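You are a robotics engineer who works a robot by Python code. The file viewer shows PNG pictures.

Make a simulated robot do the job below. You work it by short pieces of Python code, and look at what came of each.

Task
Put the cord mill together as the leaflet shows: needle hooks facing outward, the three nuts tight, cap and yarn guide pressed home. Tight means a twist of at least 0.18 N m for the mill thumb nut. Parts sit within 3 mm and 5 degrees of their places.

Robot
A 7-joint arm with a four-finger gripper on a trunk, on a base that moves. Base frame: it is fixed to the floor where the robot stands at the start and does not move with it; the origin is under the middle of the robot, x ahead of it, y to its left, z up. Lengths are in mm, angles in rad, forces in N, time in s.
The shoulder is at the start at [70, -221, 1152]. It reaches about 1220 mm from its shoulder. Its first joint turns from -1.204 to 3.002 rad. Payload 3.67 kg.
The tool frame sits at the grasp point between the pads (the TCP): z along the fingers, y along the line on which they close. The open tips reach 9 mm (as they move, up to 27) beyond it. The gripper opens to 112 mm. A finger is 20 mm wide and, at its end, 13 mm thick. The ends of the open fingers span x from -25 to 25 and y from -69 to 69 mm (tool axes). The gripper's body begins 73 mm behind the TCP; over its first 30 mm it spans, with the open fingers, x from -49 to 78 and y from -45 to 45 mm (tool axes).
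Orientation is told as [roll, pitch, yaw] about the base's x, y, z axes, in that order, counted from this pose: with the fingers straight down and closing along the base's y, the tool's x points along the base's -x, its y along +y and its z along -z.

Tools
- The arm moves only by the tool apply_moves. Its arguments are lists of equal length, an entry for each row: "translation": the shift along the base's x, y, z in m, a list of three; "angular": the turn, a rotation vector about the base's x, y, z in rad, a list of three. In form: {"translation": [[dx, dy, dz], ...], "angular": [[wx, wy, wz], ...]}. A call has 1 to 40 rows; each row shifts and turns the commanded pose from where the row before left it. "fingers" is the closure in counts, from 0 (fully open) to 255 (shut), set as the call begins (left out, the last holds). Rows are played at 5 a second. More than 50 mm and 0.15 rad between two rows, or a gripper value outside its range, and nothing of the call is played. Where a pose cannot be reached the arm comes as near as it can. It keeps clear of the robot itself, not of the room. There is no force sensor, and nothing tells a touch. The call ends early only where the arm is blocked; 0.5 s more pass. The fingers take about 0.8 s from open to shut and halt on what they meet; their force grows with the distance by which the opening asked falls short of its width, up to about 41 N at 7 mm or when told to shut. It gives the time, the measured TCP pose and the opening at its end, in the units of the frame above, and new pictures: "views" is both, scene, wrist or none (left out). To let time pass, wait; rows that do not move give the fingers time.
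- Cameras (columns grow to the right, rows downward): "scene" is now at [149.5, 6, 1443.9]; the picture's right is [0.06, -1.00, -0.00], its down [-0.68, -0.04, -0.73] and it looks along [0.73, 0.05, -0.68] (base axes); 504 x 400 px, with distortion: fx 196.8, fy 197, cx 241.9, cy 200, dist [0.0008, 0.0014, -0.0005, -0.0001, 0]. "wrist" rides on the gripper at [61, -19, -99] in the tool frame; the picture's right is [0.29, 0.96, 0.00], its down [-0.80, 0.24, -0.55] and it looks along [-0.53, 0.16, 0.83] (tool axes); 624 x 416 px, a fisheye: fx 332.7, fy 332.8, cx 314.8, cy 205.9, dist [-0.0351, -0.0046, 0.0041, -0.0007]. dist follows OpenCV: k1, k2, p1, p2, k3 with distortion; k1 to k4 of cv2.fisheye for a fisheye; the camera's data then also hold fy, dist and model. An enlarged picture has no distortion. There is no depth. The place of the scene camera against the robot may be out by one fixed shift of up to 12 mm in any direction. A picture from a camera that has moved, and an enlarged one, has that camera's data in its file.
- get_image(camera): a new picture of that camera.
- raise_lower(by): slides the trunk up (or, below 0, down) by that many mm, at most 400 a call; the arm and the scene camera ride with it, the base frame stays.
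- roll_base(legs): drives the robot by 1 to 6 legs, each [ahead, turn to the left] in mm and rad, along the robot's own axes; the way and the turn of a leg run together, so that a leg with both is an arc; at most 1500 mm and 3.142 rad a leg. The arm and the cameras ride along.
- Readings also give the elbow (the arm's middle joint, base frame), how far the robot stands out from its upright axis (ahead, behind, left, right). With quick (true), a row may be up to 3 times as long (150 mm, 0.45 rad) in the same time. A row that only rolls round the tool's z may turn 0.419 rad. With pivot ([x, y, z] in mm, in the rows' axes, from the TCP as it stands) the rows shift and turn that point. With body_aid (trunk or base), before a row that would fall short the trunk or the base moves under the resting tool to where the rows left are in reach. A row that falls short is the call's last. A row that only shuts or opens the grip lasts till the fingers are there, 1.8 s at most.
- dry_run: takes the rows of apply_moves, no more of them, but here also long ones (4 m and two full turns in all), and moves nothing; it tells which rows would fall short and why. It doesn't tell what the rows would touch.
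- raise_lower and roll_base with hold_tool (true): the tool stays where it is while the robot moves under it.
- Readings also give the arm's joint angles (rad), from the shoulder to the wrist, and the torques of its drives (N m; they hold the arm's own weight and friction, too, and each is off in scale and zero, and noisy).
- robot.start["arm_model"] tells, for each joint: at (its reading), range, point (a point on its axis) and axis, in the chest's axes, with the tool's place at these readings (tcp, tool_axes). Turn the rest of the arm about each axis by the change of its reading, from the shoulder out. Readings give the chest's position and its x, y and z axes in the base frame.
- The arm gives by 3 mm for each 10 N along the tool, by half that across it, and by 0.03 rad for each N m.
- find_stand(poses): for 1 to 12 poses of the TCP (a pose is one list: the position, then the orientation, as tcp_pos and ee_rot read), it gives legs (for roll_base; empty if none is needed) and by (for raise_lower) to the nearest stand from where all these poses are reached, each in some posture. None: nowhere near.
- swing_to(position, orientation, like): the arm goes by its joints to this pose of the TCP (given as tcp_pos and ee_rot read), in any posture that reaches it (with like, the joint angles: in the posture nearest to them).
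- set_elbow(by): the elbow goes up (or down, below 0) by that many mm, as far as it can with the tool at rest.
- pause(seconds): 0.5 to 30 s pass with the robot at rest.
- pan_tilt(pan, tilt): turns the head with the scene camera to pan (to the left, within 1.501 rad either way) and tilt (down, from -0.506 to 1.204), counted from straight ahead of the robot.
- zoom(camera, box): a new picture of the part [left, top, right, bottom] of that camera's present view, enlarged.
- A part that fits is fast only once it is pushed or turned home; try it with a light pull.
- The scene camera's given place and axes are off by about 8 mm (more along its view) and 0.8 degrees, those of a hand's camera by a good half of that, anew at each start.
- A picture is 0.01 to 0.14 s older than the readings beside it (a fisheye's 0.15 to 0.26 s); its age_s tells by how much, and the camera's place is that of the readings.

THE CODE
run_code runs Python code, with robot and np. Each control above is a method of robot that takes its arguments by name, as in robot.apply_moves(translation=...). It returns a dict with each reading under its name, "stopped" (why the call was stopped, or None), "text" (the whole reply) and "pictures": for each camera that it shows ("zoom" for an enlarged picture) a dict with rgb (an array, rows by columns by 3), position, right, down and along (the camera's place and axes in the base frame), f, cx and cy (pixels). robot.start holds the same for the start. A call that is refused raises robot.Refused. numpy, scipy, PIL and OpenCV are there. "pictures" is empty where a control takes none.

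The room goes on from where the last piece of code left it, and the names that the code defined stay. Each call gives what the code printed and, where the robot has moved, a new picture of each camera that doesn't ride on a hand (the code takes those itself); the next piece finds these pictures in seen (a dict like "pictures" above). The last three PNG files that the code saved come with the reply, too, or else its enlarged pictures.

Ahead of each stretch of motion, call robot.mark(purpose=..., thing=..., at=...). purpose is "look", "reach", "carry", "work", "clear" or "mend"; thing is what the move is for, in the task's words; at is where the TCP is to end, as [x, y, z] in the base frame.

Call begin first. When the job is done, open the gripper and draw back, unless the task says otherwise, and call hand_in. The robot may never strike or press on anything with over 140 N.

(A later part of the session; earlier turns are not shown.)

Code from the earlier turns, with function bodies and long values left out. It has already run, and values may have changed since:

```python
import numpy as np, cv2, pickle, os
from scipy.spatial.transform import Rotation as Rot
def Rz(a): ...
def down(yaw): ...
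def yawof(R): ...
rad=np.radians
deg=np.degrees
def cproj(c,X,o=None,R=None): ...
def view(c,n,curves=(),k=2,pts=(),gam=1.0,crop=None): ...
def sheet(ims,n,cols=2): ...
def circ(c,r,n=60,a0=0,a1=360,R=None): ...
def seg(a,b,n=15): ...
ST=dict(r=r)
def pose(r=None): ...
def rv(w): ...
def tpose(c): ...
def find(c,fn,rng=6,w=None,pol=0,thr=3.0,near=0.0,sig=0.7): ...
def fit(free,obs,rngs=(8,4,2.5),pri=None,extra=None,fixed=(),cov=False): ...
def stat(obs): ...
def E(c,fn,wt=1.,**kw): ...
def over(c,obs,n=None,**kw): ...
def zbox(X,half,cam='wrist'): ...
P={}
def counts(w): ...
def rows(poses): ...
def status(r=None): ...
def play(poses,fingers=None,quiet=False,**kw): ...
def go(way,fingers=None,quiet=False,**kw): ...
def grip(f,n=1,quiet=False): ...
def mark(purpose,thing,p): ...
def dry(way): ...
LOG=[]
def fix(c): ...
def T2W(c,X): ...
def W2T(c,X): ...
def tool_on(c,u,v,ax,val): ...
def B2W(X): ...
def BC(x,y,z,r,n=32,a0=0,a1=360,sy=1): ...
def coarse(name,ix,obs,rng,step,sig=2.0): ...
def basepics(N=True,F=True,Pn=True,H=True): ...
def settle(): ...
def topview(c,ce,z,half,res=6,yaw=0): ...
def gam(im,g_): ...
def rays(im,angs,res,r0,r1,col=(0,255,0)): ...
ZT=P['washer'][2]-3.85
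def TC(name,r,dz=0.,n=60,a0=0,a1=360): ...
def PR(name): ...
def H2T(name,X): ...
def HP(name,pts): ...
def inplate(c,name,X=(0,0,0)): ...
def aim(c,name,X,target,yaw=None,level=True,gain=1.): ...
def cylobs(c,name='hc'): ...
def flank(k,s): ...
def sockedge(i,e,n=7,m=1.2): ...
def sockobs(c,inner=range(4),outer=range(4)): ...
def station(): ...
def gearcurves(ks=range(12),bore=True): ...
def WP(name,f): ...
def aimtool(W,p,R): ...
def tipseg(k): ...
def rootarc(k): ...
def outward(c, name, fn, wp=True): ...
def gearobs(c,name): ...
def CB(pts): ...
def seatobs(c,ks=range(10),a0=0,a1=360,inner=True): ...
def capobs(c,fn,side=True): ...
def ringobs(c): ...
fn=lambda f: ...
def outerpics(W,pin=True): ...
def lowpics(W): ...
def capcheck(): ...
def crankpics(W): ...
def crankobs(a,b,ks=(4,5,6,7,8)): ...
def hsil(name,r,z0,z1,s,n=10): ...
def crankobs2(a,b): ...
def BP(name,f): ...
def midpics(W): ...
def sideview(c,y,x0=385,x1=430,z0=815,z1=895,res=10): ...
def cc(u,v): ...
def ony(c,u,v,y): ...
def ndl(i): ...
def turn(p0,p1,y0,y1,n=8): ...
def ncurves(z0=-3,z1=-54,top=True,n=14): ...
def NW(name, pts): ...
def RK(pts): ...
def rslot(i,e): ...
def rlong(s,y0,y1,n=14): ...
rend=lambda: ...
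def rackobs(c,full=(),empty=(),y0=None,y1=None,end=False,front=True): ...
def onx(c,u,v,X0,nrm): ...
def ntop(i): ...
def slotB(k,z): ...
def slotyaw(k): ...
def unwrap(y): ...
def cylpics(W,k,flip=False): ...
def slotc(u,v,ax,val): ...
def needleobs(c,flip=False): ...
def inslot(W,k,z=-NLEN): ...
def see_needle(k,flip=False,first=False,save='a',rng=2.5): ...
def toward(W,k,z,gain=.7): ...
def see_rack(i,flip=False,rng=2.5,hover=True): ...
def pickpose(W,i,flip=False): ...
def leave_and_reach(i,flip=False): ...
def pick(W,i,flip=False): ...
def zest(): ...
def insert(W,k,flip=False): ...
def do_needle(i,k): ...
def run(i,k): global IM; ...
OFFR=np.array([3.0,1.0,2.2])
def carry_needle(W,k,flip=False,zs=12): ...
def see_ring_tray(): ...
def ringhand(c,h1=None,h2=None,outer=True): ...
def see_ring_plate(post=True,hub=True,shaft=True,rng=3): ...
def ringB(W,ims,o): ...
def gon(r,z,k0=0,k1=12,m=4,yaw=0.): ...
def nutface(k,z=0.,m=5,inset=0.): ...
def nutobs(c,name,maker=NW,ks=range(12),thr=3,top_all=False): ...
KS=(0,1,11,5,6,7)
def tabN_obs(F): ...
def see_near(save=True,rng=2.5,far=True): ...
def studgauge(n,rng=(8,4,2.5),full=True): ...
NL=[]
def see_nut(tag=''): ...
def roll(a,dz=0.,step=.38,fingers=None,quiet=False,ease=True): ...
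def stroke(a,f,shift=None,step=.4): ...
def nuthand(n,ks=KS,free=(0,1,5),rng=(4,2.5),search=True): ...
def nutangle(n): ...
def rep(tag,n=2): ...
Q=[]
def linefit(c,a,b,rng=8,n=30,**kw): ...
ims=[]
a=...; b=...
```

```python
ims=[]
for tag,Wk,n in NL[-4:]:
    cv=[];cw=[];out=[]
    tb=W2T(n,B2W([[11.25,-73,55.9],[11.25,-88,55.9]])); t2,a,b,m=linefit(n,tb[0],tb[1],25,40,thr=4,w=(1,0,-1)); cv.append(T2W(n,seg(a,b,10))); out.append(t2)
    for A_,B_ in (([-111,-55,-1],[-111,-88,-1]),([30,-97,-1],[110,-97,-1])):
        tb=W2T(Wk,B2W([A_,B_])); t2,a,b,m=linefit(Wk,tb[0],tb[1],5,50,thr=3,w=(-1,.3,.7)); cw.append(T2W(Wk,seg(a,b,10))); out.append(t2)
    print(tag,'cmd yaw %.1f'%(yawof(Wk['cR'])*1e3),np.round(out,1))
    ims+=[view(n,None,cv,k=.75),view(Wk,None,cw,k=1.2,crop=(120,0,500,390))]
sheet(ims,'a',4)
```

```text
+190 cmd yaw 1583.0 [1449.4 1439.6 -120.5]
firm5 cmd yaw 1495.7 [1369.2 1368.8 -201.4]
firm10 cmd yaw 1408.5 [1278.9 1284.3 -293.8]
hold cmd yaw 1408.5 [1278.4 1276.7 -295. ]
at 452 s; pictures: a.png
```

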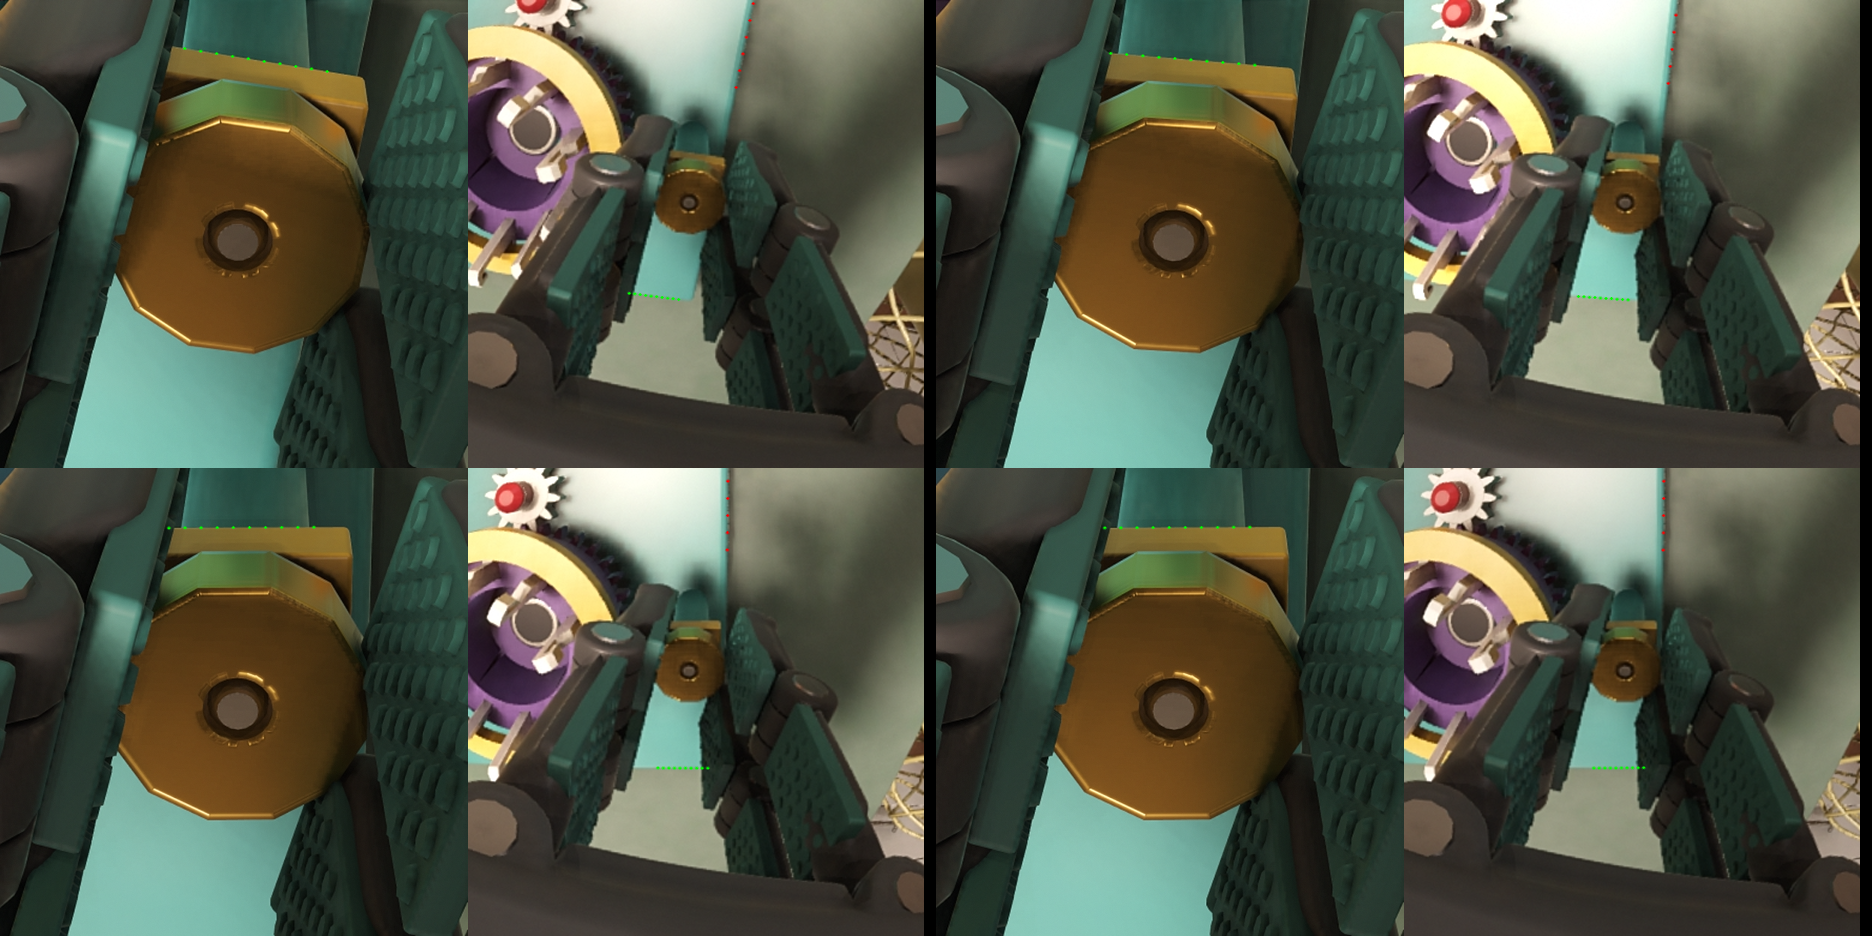

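```python
def about(c,a,n):
    """rows that turn the hand clockwise by a (deg) about the vertical through the commanded point c"""
    p,R=ST['cp'].copy(),ST['cR'].copy(); return [(c+Rz(-rad(a)*k/n)@(p-c),Rz(-rad(a)*k/n)@R) for k in range(1,n+1)]
CN=ST['cp'].copy()
roll(-137.2,step=.4,fingers=193,quiet=True)
go([(CN-ST['cR']@np.array([15.,0,0]),None,30)],fingers=186,acc=1); settle()
P['hu']=np.array([15.2,0,20.6,0,0,-15.])
W=station(); n=zbox(T2W(W,P['hu'][:3]),22); o=nuthand(n,KS); print(P['hu'],stat(o))
sheet([over(n,o,None,k=1),view(W,None,k=1.5)],'a',2)
```

```text
t 455.0 p [ 521.56 -237.34  919.  ] yaw -142.4 err [ 2.71 -0.29  1.13] mrad [-2.6  0.4 -4.4] w 30.6 j [1.623, 1.126, 1.534, 2.358, 1.597, 1.567, 0.571] tq [28.49, -0.73, 17.01, 0.84, -0.26, 0.05, 0.04] 
[16.11  0.04 20.6   0.    0.   15.12] [(5, 0.08), (5, 0.44), (5, 0.11), (2, 4.29), (1, 1.98), (5, 0.63), (7, 0.69)]
at 456 s; pictures: scene, a.png
```

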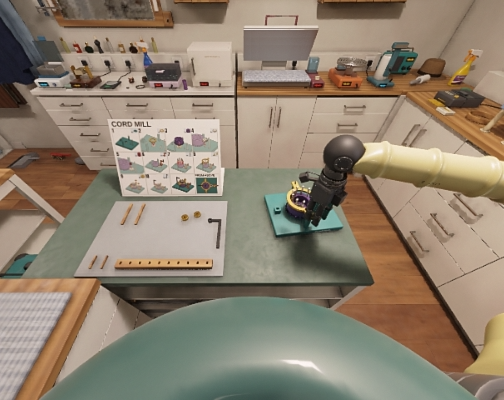

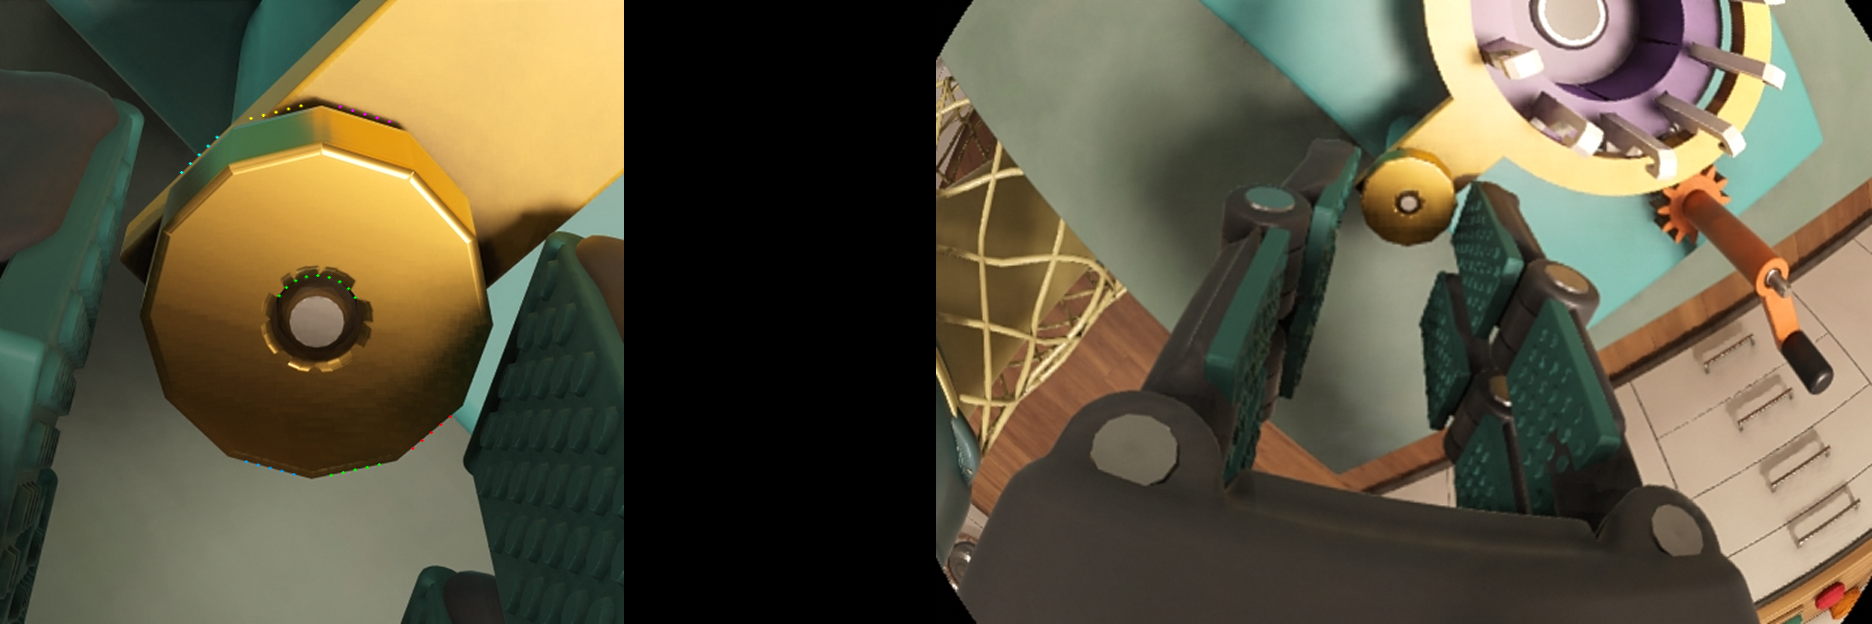

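```python
def wrap30(x): return (x+261.8)%523.6-261.8
def gauge(tag,guess,ks=(11,0,10),tab=True):
    W=station(); n=zbox(T2W(W,P['hu'][:3]),22); P['hu'][5]=guess; o=nutobs(n,'hu',HP,ks)+[E(n,HP('hu',circ([0,0,.3],1.97,20)),thr=2)]
    coarse('hu',[0,1,5],o,[1.5,1,8],[.1,.1,1],1.5); fit([('hu',[0,1,5])],o,(4,2.5)); out=[];cv=[]
    for k in ks:
        s=H2T('hu',nutface(k,0,inset=.12)())
        try: t_,a,b,m=linefit(n,s[0],s[-1],4,20,thr=2,w=(.5,0,-.5)); out.append(wrap30(t_-261.8+rad(P['hu'][5])*1e3)-rad(P['hu'][5])*1e3); cv.append(T2W(n,seg(a,b,6)))
        except Exception as e: out.append(np.nan)
    z=zbox(B2W([20,-60,30]),60); pl=[];cw=[]
    for c_,A_,B_,kw in ((z,[-10.2,-57,55.9],[-10.2,-68,55.9],dict(w=(1,0,-1))),(W,[-20,-97,-1],[-70,-97,-1],dict(w=(-1,.3,.7)))):
        tb=W2T(c_,B2W([A_,B_]))
        try: t2,a,b,m=linefit(c_,tb[0],tb[1],6,50,thr=2,**kw); pl.append(t2); (cw if c_ is z else cv).append(T2W(c_,seg(a,b,10)))
        except Exception as e: pl.append(np.nan)
    cy=yawof(W['cR'])*1e3
    print(tag,'hu',P['hu'][[0,1,5]],'nut-cmd',np.round(np.array(out)-cy,1),'%.1f'%(np.nanmean(out)-cy),'plate-cmd',np.round(np.array(pl)-cy,1),'tq',ST['r']['joint torques'][6],'w',ST['r']['grip_width'])
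    NL.append((tag,W,n,z)); return W,[view(n,None,cv,k=.75),view(z,None,cw,k=.75)]
P['hu']=np.array([15.6,0,20.6,0,0,15.])
W,ims=gauge('open',15)
c=ST['cp']+ST['cR']@np.array([15.3,0,0])
play([(ST['cp'],ST['cR'])]+about(c,4,1),255); settle(); W,i=gauge('4',17); ims+=i
play(about(c,5,1)); settle(); W,i=gauge('9',P['hu'][5]+2); ims+=i
sheet(ims,'a',4)
```

```text
open hu [15.94  0.11 10.19] nut-cmd [2219.1 2211.7 2215.6] 2215.5 plate-cmd [-127.1 1437.6] tq 0.06 w 30.6
t 456.5 p [ 520.59 -237.49  919.1 ] yaw -146.0 err [ 2.36 -1.3   1.23] mrad [-0.1  2.2  2.4] w 25.9 j [1.627, 1.124, 1.531, 2.36, 1.597, 1.566, 0.637] tq [28.22, -1.23, 16.5, 1.91, -0.02, 0.08, 0.03] 
4 hu [15.74 -0.04 16.66] nut-cmd [2228.4 2221.4 2228.1] 2226.0 plate-cmd [   nan 1438.3] tq -0.01 w 25.9
t 457.5 p [ 519.98 -235.55  919.7 ] yaw -150.9 err [ 2.45 -0.51  1.83] mrad [-0.3  0.9  2.7] w 25.8 j [1.63, 1.121, 1.525, 2.361, 1.597, 1.564, 0.73] tq [28.2, 0.63, 16.46, 1.96, -0.2, 0.04, -0.01] 
9 hu [15.59 -0.03 25.81] nut-cmd [2227.2 2232.3 2229.1] 2229.5 plate-cmd [-126.9 1436.3] tq 0.09 w 25.8
at 458 s; pictures: scene, a.png
```

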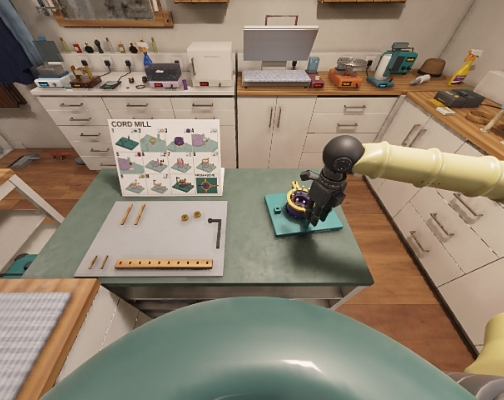

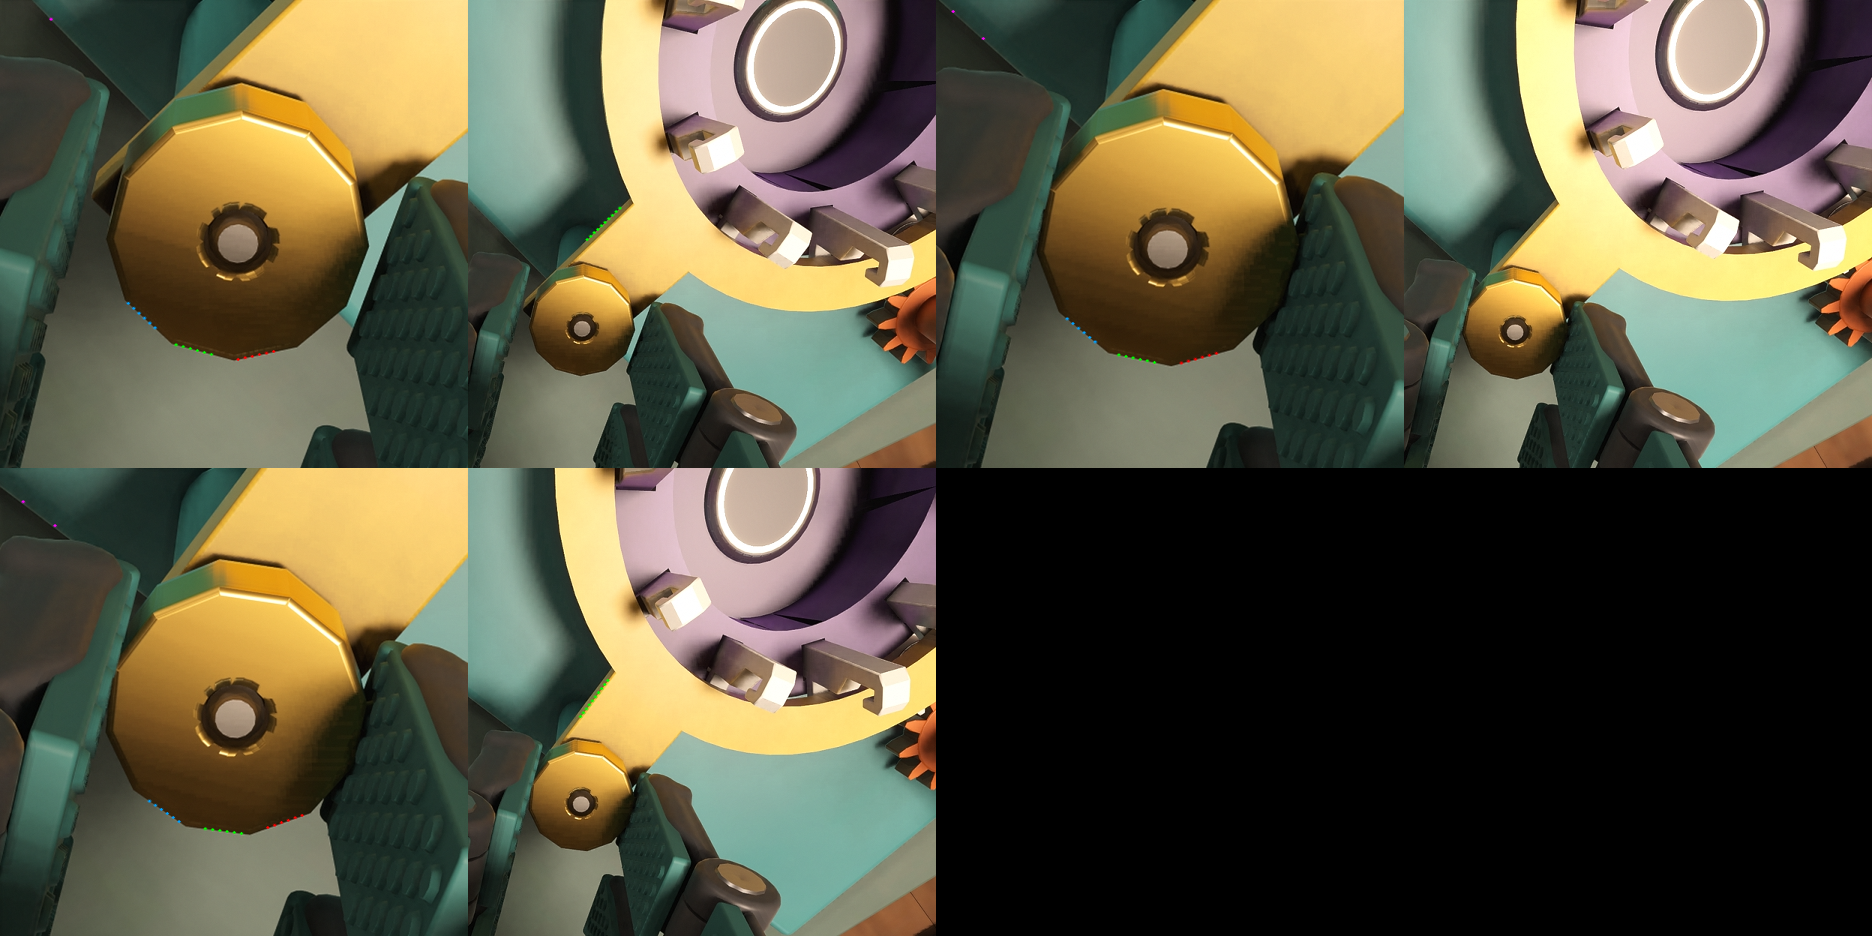

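```python
h0=P['hu'].copy(); p0=ST['cp'].copy(); W0_=W
def relz(W):
    n=zbox(T2W(W,P['hu'][:3]),22); H=zbox(B2W([0,0,18]),26)
    o=nutobs(n,'hu',HP,(11,0,10,1,9))+[E(n,HP('hu',circ([0,0,.3],1.97,20)),thr=2)]
    coarse('hu',[0,1],o,[2,1],[.1,.1],1.5); fit([('hu',[0,1,5])],o,(4,2.5)); print('hu',P['hu'],stat(o)); return over(n,o,None,k=.9)
P['hu'][5]=24.; ia=relz(W)
go([(p0-[0,0,7.5],None,15)],acc=1); settle(); status()
W=station(); ib=relz(W)
sheet([ia,ib],'a',2)
```

```text
hu [15.7  -0.06 20.6   0.    0.   23.16] [(5, 0.02), (5, 0.31), (5, 0.12), (4, 0.61), (5, 0.54), (20, 1.34)]
t 459.0 p [ 519.73 -235.69  919.5 ] yaw -151.2 err [ 2.2  -0.65  9.13] mrad [ 1.9 -9.3 -1.3] w 25.8 j [1.63, 1.126, 1.524, 2.363, 1.59, 1.555, 0.73] tq [18.5, -0.1, 8.73, 1.86, -0.25, 0.13, -0.19] 
t 459.5 p [ 519.73 -235.69  919.4 ] yaw -151.1 err [ 2.2  -0.65  9.03] mrad [ 4.1 -9.2 -0.3] w 25.8 j [1.63, 1.126, 1.525, 2.365, 1.588, 1.553, 0.73] tq [19.74, -0.73, 8.75, 1.23, -0.31, 0.25, -0.25] 
hu [15.59 -0.01 20.6   0.    0.   23.39] [(5, 0.04), (5, 0.29), (5, 0.08), (4, 0.69), (5, 0.51), (20, 0.39)]
at 460 s; pictures: scene, a.png
```

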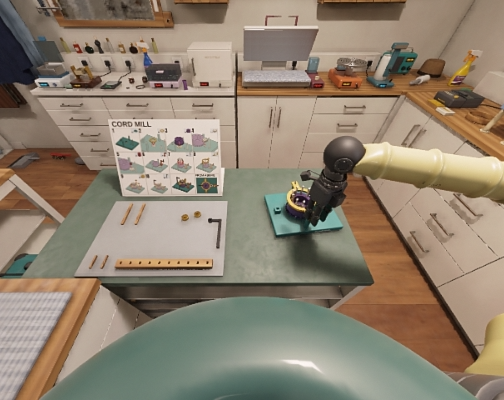

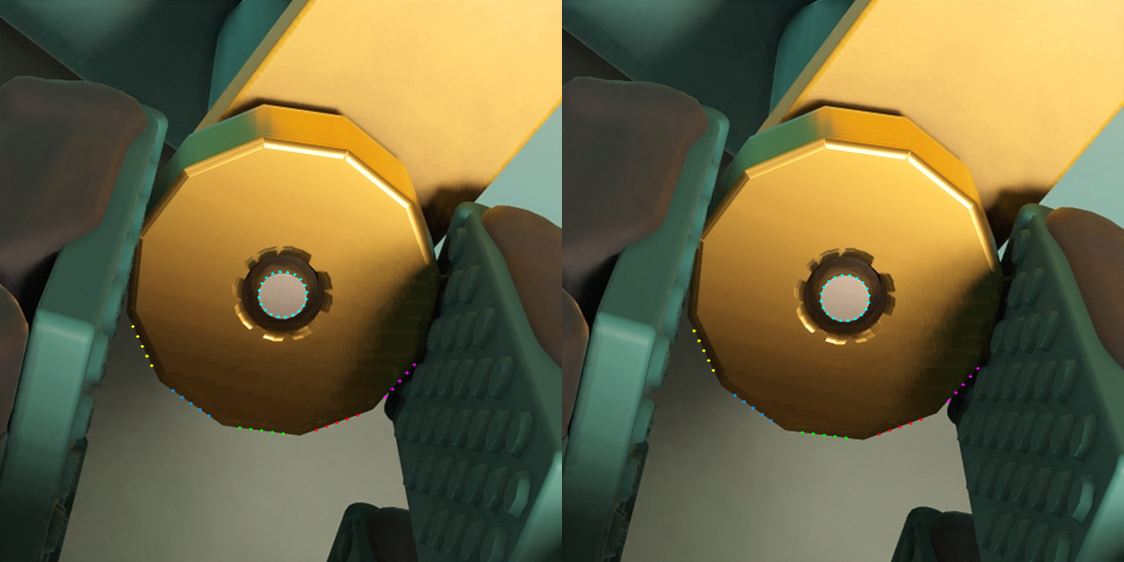

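```python
c=ST['cp']+ST['cR']@np.array([15.3,0,0])
play(about(c,12,2)); settle(); status()
W=station(); P['hu'][5]=5.; ic=relz(W)
sheet([ib,ic,view(zbox(B2W([0,0,50]),150,'scene'),None,k=1.2)],'a',3)
```

```text
t 460.3 p [ 518.5  -233.39  915.7 ] yaw -163.2 err [ 2.22 -1.29  5.33] mrad [  2.4 -10.8  -1.8] w 24.5 j [1.637, 1.121, 1.511, 2.368, 1.587, 1.548, 0.953] tq [22.6, -0.89, 12.89, 1.89, 0.06, 0.09, -0.11] 
t 460.8 p [ 518.5  -233.39  915.7 ] yaw -163.3 err [ 2.22 -1.29  5.33] mrad [  4.3 -10.3  -2.8] w 24.5 j [1.637, 1.121, 1.511, 2.367, 1.587, 1.548, 0.953] tq [21.6, -0.85, 11.9, 1.06, 0.19, 0.34, -0.19] 
hu [14.36  0.3  20.6   0.    0.    5.59] [(5, 0.04), (5, 0.1), (5, 0.51), (5, 0.68), (3, 1.56), (14, 1.39)]
at 461 s; pictures: scene, a.png
```

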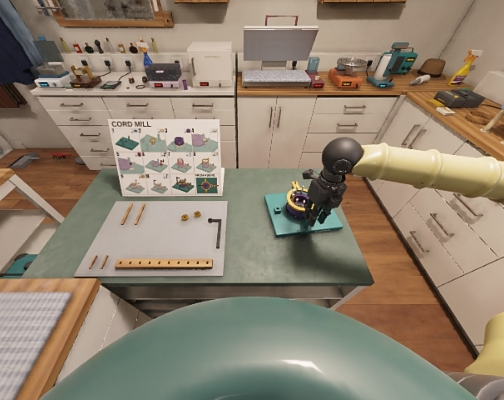

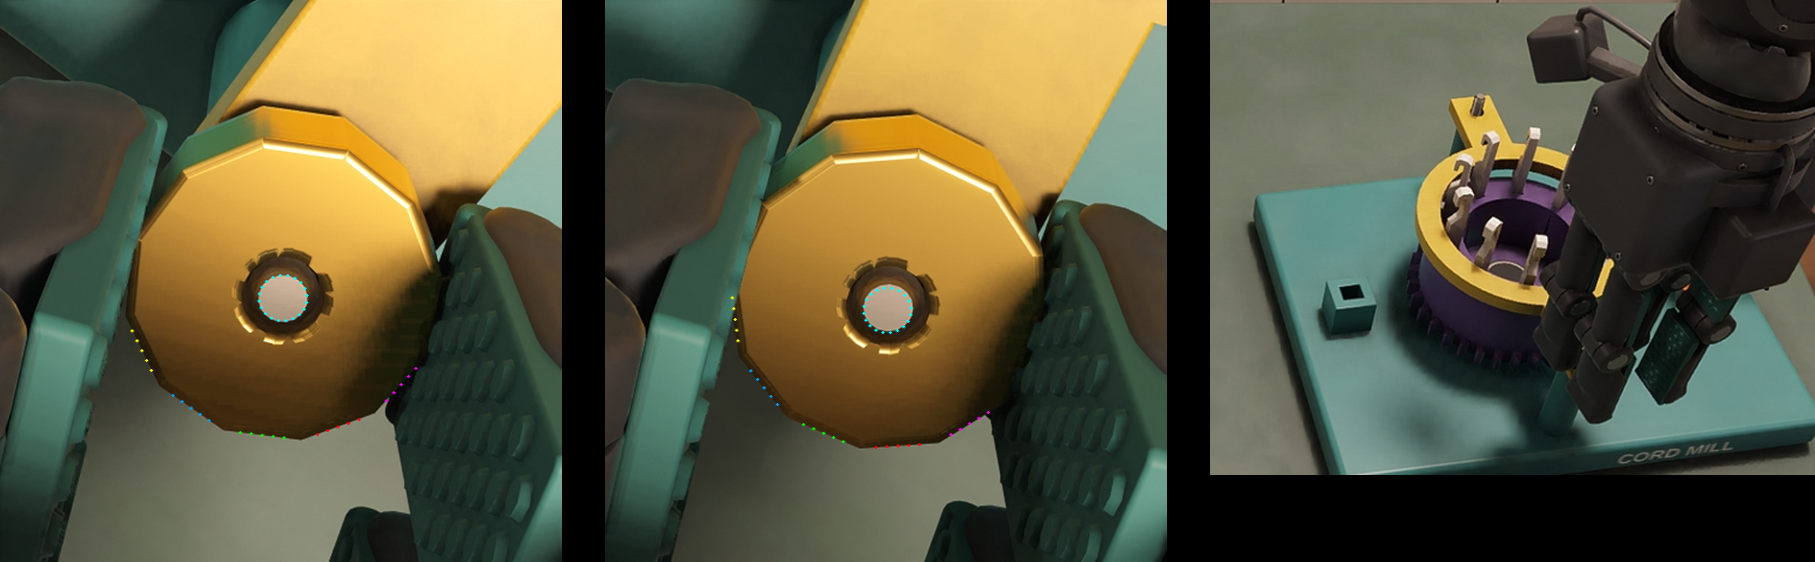

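```python
go([(p0-[0,0,2.9],ST['cR'],15)] if False else [(ST['cp']+[0,0,4.6],None,15)],acc=1); settle()
P['ft']=np.zeros(3)
def ftrack(W,XB,r,half,thr=3):
    n=zbox(B2W(XB),half); P['ft']=W2T(W,B2W(XB)); o=[E(n,lambda c:T2W(c,circ(P['ft'],r,24)),thr=thr)]
    coarse('ft',[0,1],o,3.,.1,1.3); fit([('ft',[0,1])],o,(4,2.5)); return P['ft'].copy(),over(n,o,None,k=.5)
def windup(tag,studB=(0,-79.94,75.6),others=(((102.11,0,86.5),2.0,14),((0,79.94,75.6),1.97,14),((0,0,18.5),10.97,22))):
    W=station(); s,i0=ftrack(W,studB,1.97,16,2); out=[];ims=[i0]
    for XB,r,h in others:
        if not (10<cproj(W,B2W(XB))[0,0]<614 and 10<cproj(W,B2W(XB))[0,1]<406): continue
        q,i=ftrack(W,XB,r,h); d=(q-s)[:2]; e=(B2W(XB)-B2W(studB))[:2]; ims.append(i)
        yaw=np.arctan2(d[1],d[0])+np.arctan2(e[1],e[0])-np.pi; out.append(((yaw-yawof(W['cR'])+np.pi)%(2*np.pi)-np.pi)*1e3)
    print(tag,'stud',s,'hand yaw - cmd',np.round(out,1),'tq',ST['r']['joint torques'][6],'j7',ST['r']['joint angles'][6],'w',ST['r']['grip_width']); return W,ims
W,ims=windup('0')
c=ST['cp']+ST['cR']@np.array([15.3,0,0])
for k in (1,2):
    play(about(c,.4,1),quiet=True); t1=ST['r']['joint torques'][6]; settle(); print(t1,end=' '); W,i=windup('%d'%(7*k)); ims+=i
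sheet(ims,'a',len(i)*2 if len(i)<4 else 4)
```

```text
t 461.5 p [ 518.62 -233.32  915.7 ] yaw -163.3 err [ 2.34 -1.22  0.73] mrad [ 0.1 -3.2 -3.8] w 24.5 j [1.639, 1.117, 1.51, 2.367, 1.59, 1.552, 0.955] tq [29.38, 0.53, 16.71, 1.61, -0.46, 0.53, -0.17] 
0 stud [16.02 -0.12 16.5 ] hand yaw - cmd [-4.7] tq -0.12 j7 0.953 w 24.5
-0.13 7 stud [16.01 -0.11 16.49] hand yaw - cmd [2.3] tq -0.08 j7 0.955 w 24.5
0.01 14 stud [16.09 -0.15 16.09] hand yaw - cmd [1.8] tq -0.1 j7 0.962 w 23.9
at 464 s; pictures: scene, a.png
```

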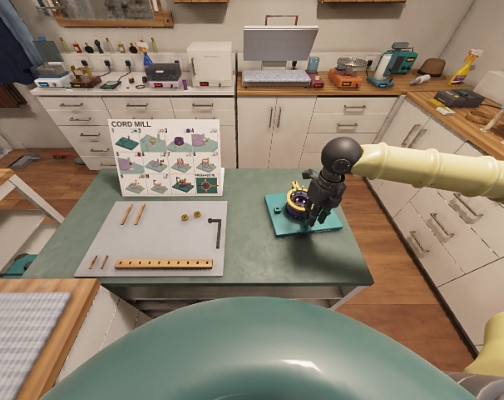

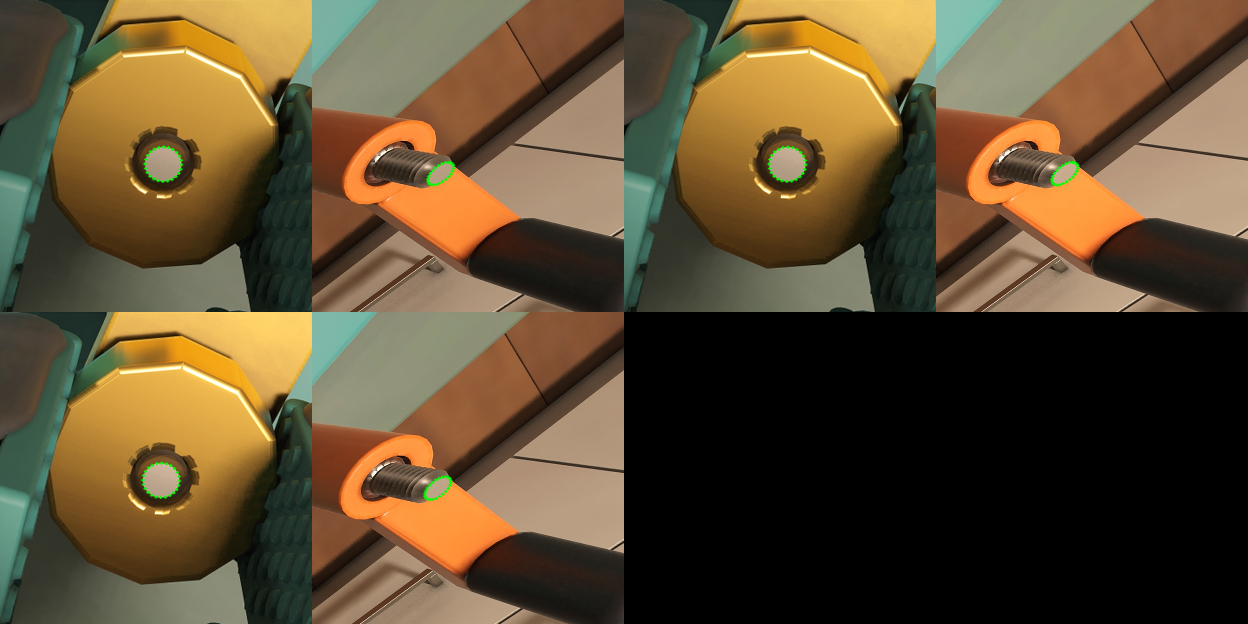

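```python
play(about(c,3,5),quiet=True); T=[ST['r']['joint torques'][6]]; settle(); T.append(ST['r']['joint torques'][6]); print(T)
W,ims=windup('slow'); P['hu']=np.array([16,0,16.3,0,0,9.]); ia=relz(W); a1=P['hu'][5]
grip(186,quiet=True); T=[ST['r']['joint torques'][6]]; settle(); T.append(ST['r']['joint torques'][6]); print(T)
W,i=windup('open'); ib=relz(W)
sheet([ia,ib]+ims[1:]+i[1:],'a',4)
```

```text
[0.19, 0.0]
slow stud [15.78 -0.03 17.06] hand yaw - cmd [6.2] tq 0.0 j7 1.014 w 23.9
hu [16.47 -0.15 16.3   0.    0.    8.45] [(5, 0.27), (5, 0.04), (5, 0.18), (4, 1.11), (3, 1.47), (9, 1.56)]
[-0.05, -0.01]
open stud [16.68 -0.37 17.12] hand yaw - cmd [-4.6] tq -0.01 j7 1.023 w 29.8
hu [17.4  -0.53 16.3   0.    0.    8.73] [(5, 0.31), (5, 0.06), (5, 0.17), (5, 1.05), (5, 1.47), (9, 1.56)]
at 467 s; pictures: scene
```

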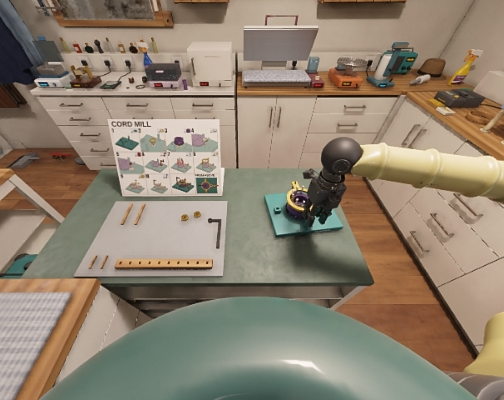

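```python
def to_nut(name,YN,x=0.,w=33,depth=7.):
    p=ST['cp'].copy(); mark('clear','nut',p+[0,0,50])
    go([(p+[0,0,14],None,45),(p+[0,0,48],None,110)],quiet=True)
    Rg=down(rad(YN)); tg=P[name][:3]-Rg@[x,0,28.2-depth]; mark('reach','nut',tg); t_=tg-OFFR; y0=unwrap(deg(yawof(ST['cR'])))
    a=np.array([p[0]+3,p[1]+40,1005.]); b=t_+[-5,-24,90]; m=(a+b)/2+[0,0,25]
    way=[(a,down(rad(y0+(YN-y0)*.12)),170),(m,down(rad(y0+(YN-y0)*.55)),200),(b,Rg,200),(t_+[0,0,68],Rg,110),(t_+[0,0,50],Rg,80)]
    go(way,fingers=counts(w),acc=3,w=.73,quiet=True); go([(t_+[0,0,20],None,60)]);settle()
    W=station(); n=zbox(P[name][:3],24); on=nutobs(n,name); coarse(name,[0,1],on,3,.15,1.6); print(fit([(name,[0,1,5])],on,(5,3,2),cov=True)); print(W2T(W,P[name][:3]))
    sheet([over(n,on,None,k=1),view(W,None,k=1.5)],'a',2); return W
W=to_nut('nuB',20.)
```

```text
t 475.5 p [602.35 168.87 856.9 ] yaw 19.6 err [ 2.35 -1.13 -0.02] mrad [-2.1 -2.9 -6.4] w 33.2 j [1.484, 0.237, 1.543, 1.845, 1.473, 1.55, -1.878] tq [44.57, 0.65, 20.9, 4.4, -0.35, -0.04, -0.04] 
   nuB [602.5  171.08 817.92   0.     0.    16.46] +- [0.03 0.02 0.76]
[(5, 0.15), (5, 0.4), (5, 0.5), (5, 0.43), (5, 0.87), (5, 0.92), (5, 0.83), (5, 0.79), (5, 0.7), (5, 0.58), (5, 0.33), (5, 0.32)]
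[-0.14  2.17 39.9 ]
at 476 s; pictures: scene, a.png
```

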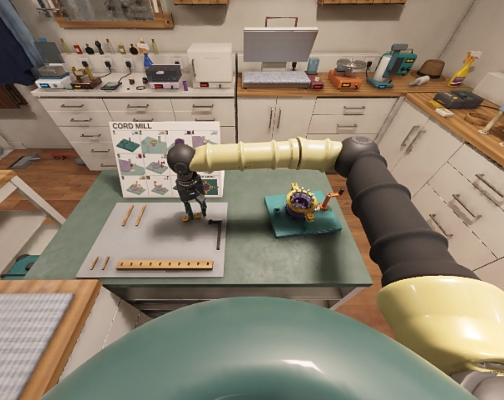

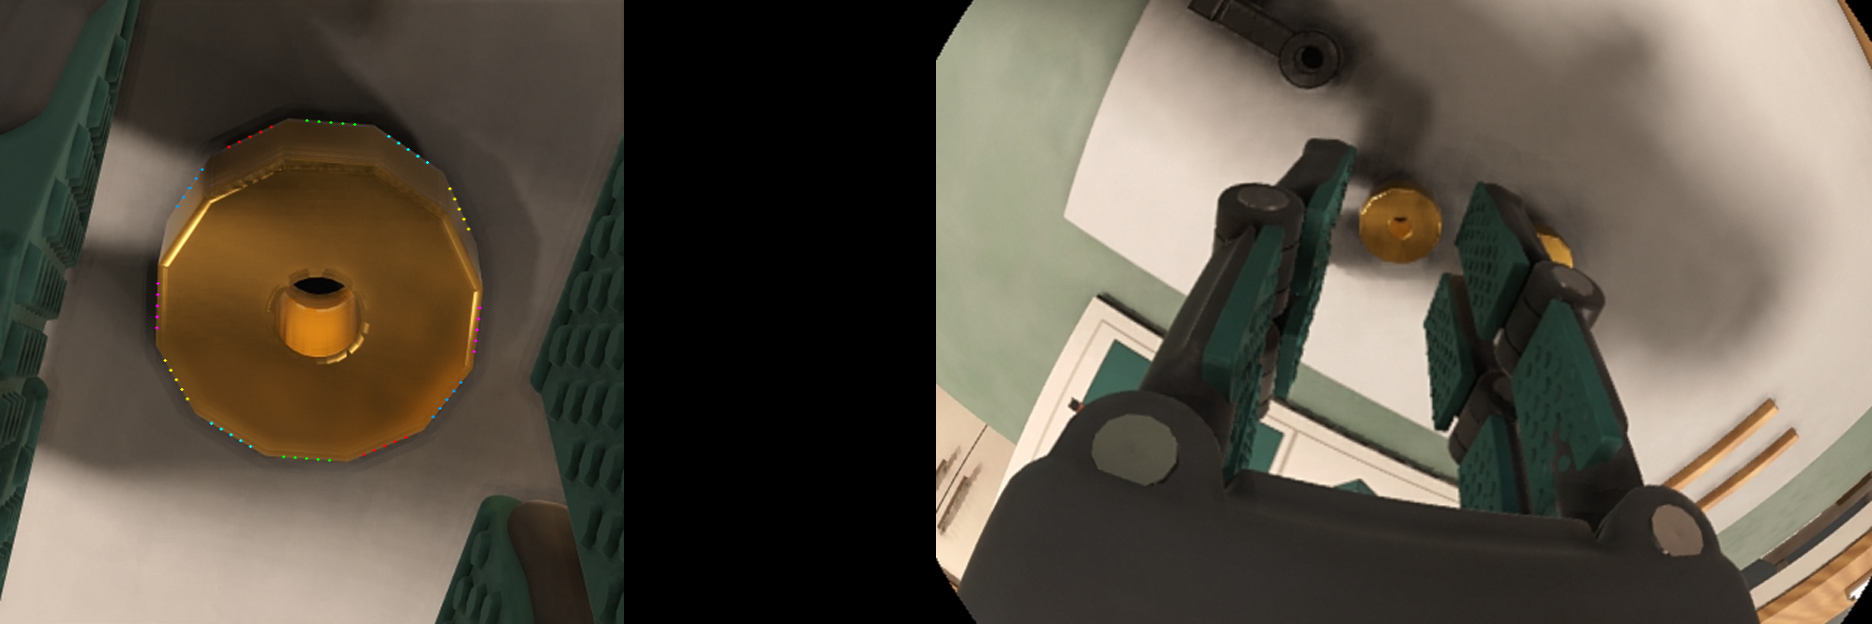

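```python
P['nud']=np.array([13.1,3.4,9.1]); NH=11.7
for nm in ('nuA','nuB'): P[nm][2]=ZT+NH
n=zbox(P['nuB'][:3],24); on=nutobs(n,'nuB'); coarse('nuB',[0,1],on,2,.1,1.6); print(fit([('nuB',[0,1,5])],on,(5,3,2),cov=True)); print(W2T(W,P['nuB'][:3]))
Gx=[W,zbox([575,118,815],22),zbox([575,90,815],26)]
Rg=down(rad(20)); tg=P['nuB'][:3]-Rg@[0,0,28.2-8.0]
ph,Rh=aimtool(W,tg,Rg); Rh=rv(.6*Rot.from_matrix(Rh@W['cR'].T).as_rotvec())@W['cR']
print(ph-ST['cp'])
go([(ph+[0,0,10],Rh,30),(ph,None,30)],quiet=True); grip(255,n=2); settle()
W=station(); n2=zbox(P['nuB'][:3],22)
P['hu']=np.r_[W2T(W,P['nuB'][:3]),0,0,P['nuB'][5]-deg(yawof(tpose(W)[1]))]; print(P['hu'])
o=nuthand(n2,KS); print(P['hu'],stat(o))
sheet([over(n,on,None,k=1),over(n2,o,None,k=1),view(Gx[1],None,k=1,gam=.6)],'a',3)
```

```text
nuB [601.91 170.66 819.62   0.     0.    16.48] +- [0.03 0.03 0.87]
[(5, 0.09), (5, 0.44), (5, 0.84), (3, 1.16), (5, 1.78), (5, 1.99), (5, 1.91), (5, 1.64), (5, 1.0), (5, 0.82), (5, 0.19), (5, 0.09)]
[ 0.55  1.97 38.2 ]
[ -1.08   1.64 -18.01]
t 478.4 p [600.3  172.34 840.9 ] yaw 20.3 err [1.37 0.7  1.98] mrad [-2.6 -4.5  0.7] w 22.1 j [1.454, 0.236, 1.532, 1.841, 1.442, 1.539, -1.887] tq [43.77, 0.29, 20.94, 3.89, -0.39, 0.16, 0.09] 
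[-0.39 -1.04 20.95  0.    0.   -3.74]
[-0.24  0.07 20.95  0.    0.   -2.78] [(3, 2.25), (0, None), (0, None), (5, 0.23), (5, 0.2), (5, 0.22), (9, 0.5)]
at 479 s; pictures: scene, a.png
```

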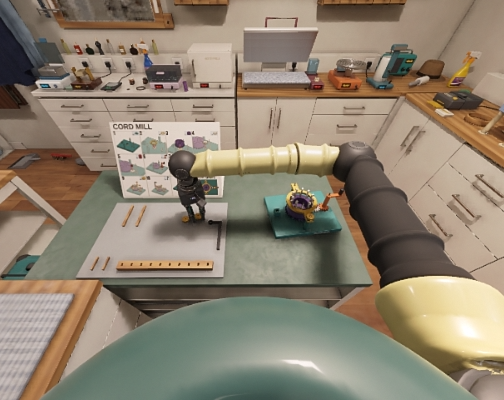

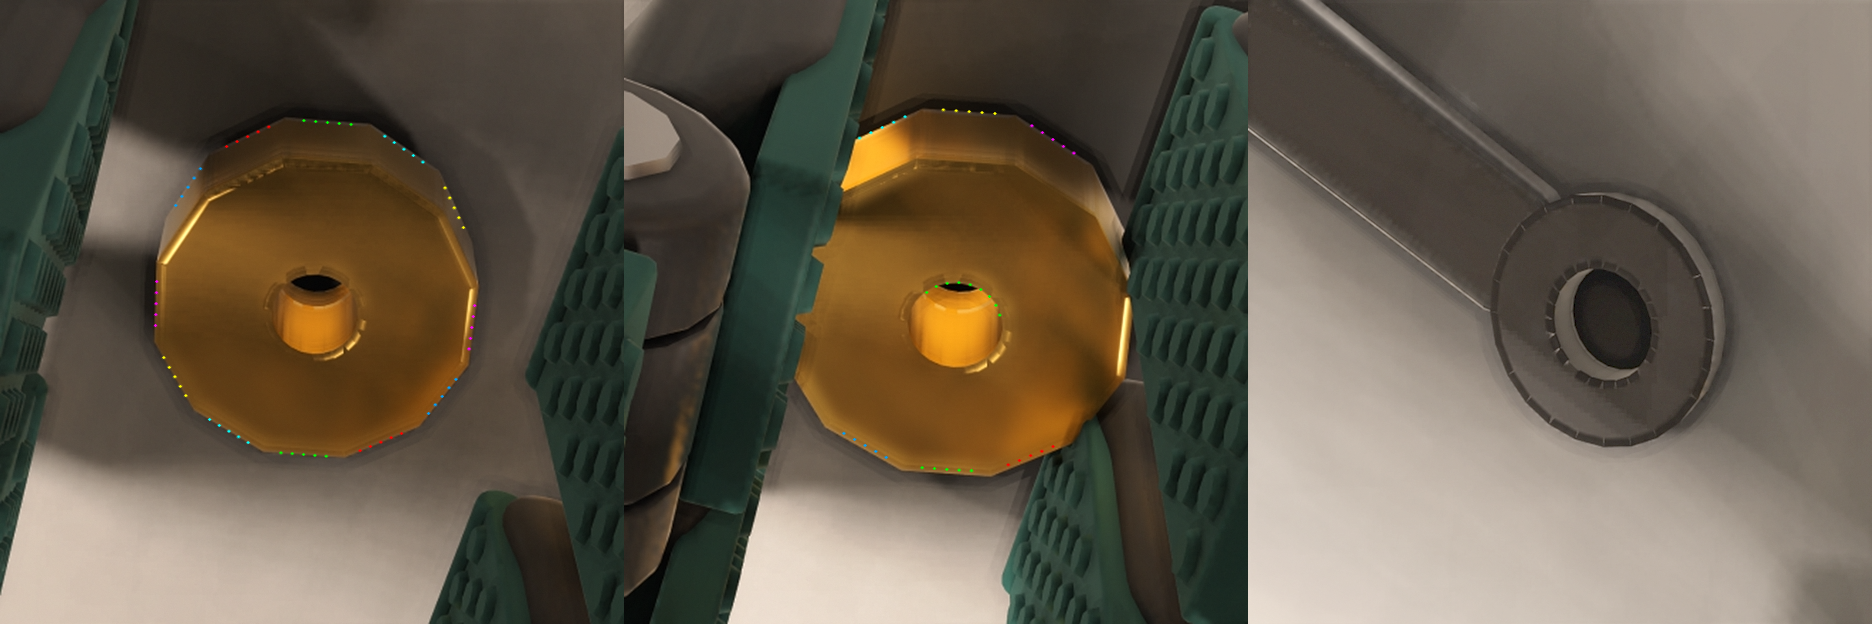

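```python
P['hu'][2]=19.3; o=nuthand(n2,KS,free=(0,1,2,5),rng=(6,4,2.5)); print(P['hu'],stat(o))
over(n2,o,'a',k=1.3)
YP=54.; Rg=down(rad(YP)); st=np.array([0,79.94,75.6])
tgB=B2W(st)-Rg@H2T('hu',[0,0,-NH]); hov=tgB-np.array([3.6,1.3,1.1])+[0,0,24]; print(tgB)
p=ST['cp'].copy()
way=[(p+[0,0,25],ST['cR'],80),(p+[5,-25,110],down(rad(25)),180),(np.array([645,0,1000.]),down(rad(38)),200),(hov+[-5,22,52],Rg,200),(hov+[0,0,36],Rg,100)]
dry(way+[(tgB,Rg)]+[(tgB,down(rad(YP-a))) for a in (90,180,270,330)])
```

```text
[ 0.37 -0.06 19.35  0.    0.   -2.88] [(5, 0.04), (5, 0.11), (5, 0.01), (5, 0.06), (5, 0.16), (5, 0.11), (7, 1.48)]
[ 692.93 -205.79  930.39]
would fall short: row 5, 6 (row 5: joint 7 at its end (1 is at the shoulder); short by 4.0 mm and 0.0 rad; another posture of the arm reaches the last pose; with body_aid the robot looks for a place from which the rows are in reach)
at 479 s; pictures: scene, a.png
```

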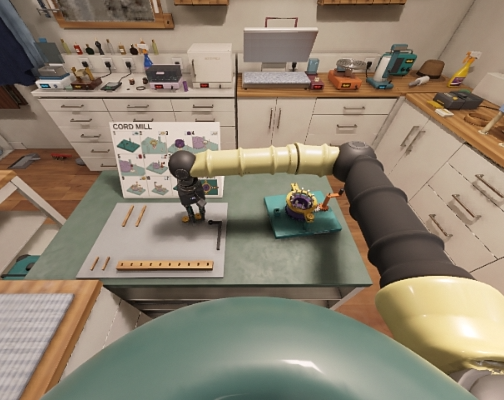

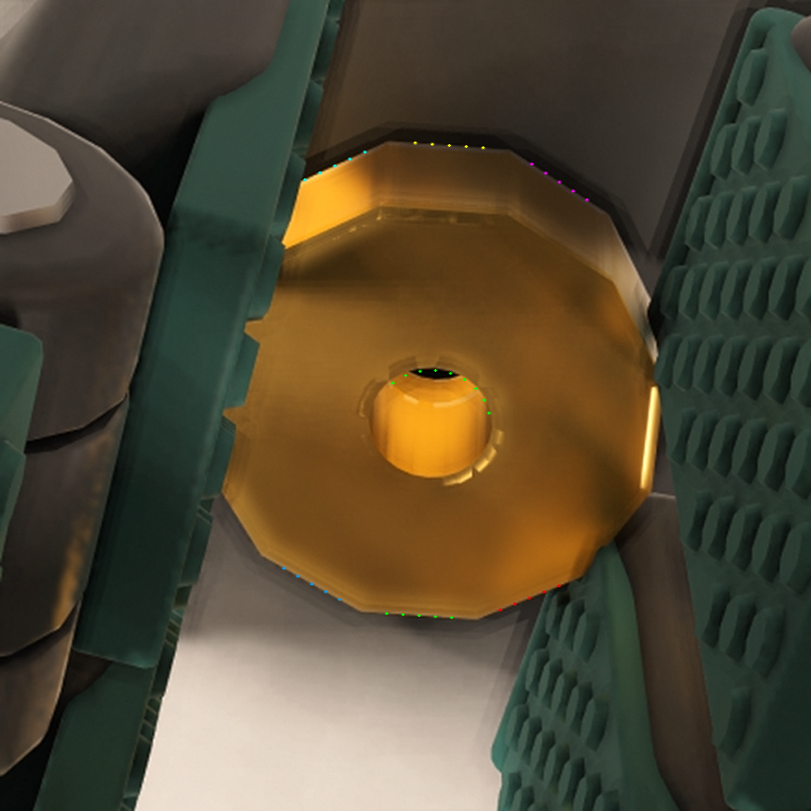

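```python
YP=48.; Rg=down(rad(YP))
tgB=B2W(st)-Rg@H2T('hu',[0,0,-NH]); hov=tgB-np.array([3.6,1.3,1.1])+[0,0,24]
way=[(p+[0,0,25],ST['cR'],80),(p+[5,-25,110],down(rad(25)),180),(np.array([645,0,1000.]),down(rad(36)),200),(hov+[-5,22,52],Rg,200),(hov+[0,0,36],Rg,100)]
tr,an=rows([(np.array(a[0],float),a[1]) for a in way+[(tgB,Rg)]+[(tgB,down(rad(YP-a))) for a in (90,180,270,330)]]); tx=robot.dry_run(translation=tr,angular=an)['text']; print(tx)
assert 'every row' in tx
mark('carry','nut',tgB)
go(way,acc=3,quiet=True); go([(hov,None,55)]); settle()
W=station(); n=zbox(T2W(W,P['hu'][:3]),22); F=zbox(B2W([0,80,55]),30)
o=nuthand(n,KS,search=False); print(P['hu'],stat(o))
sheet([over(n,o,None,k=1),view(F,None,[BC(0,'py','sz','srt')(F),BC(0,'py',63.6,3.0)(F),BC(0,'py',0,'pr')(F)],k=1),view(W,None,k=1)],'a',3)
```

```text
every row is in reach
t 484.6 p [ 691.89 -206.97  953.2 ] yaw 47.5 err [ 2.52  0.13 -0.09] mrad [-0.7  0.7 -9.1] w 22.1 j [1.567, 0.894, 1.663, 1.951, 1.602, 1.655, -2.915] tq [38.96, 0.91, 19.2, 0.47, -0.22, 0.02, 0.1] 
[ 0.39 -0.08 19.35  0.    0.   -2.9 ] [(5, 0.22), (5, 0.1), (5, 0.31), (5, 0.38), (5, 0.34), (5, 0.12), (8, 1.65)]
at 485 s; pictures: scene, a.png
```

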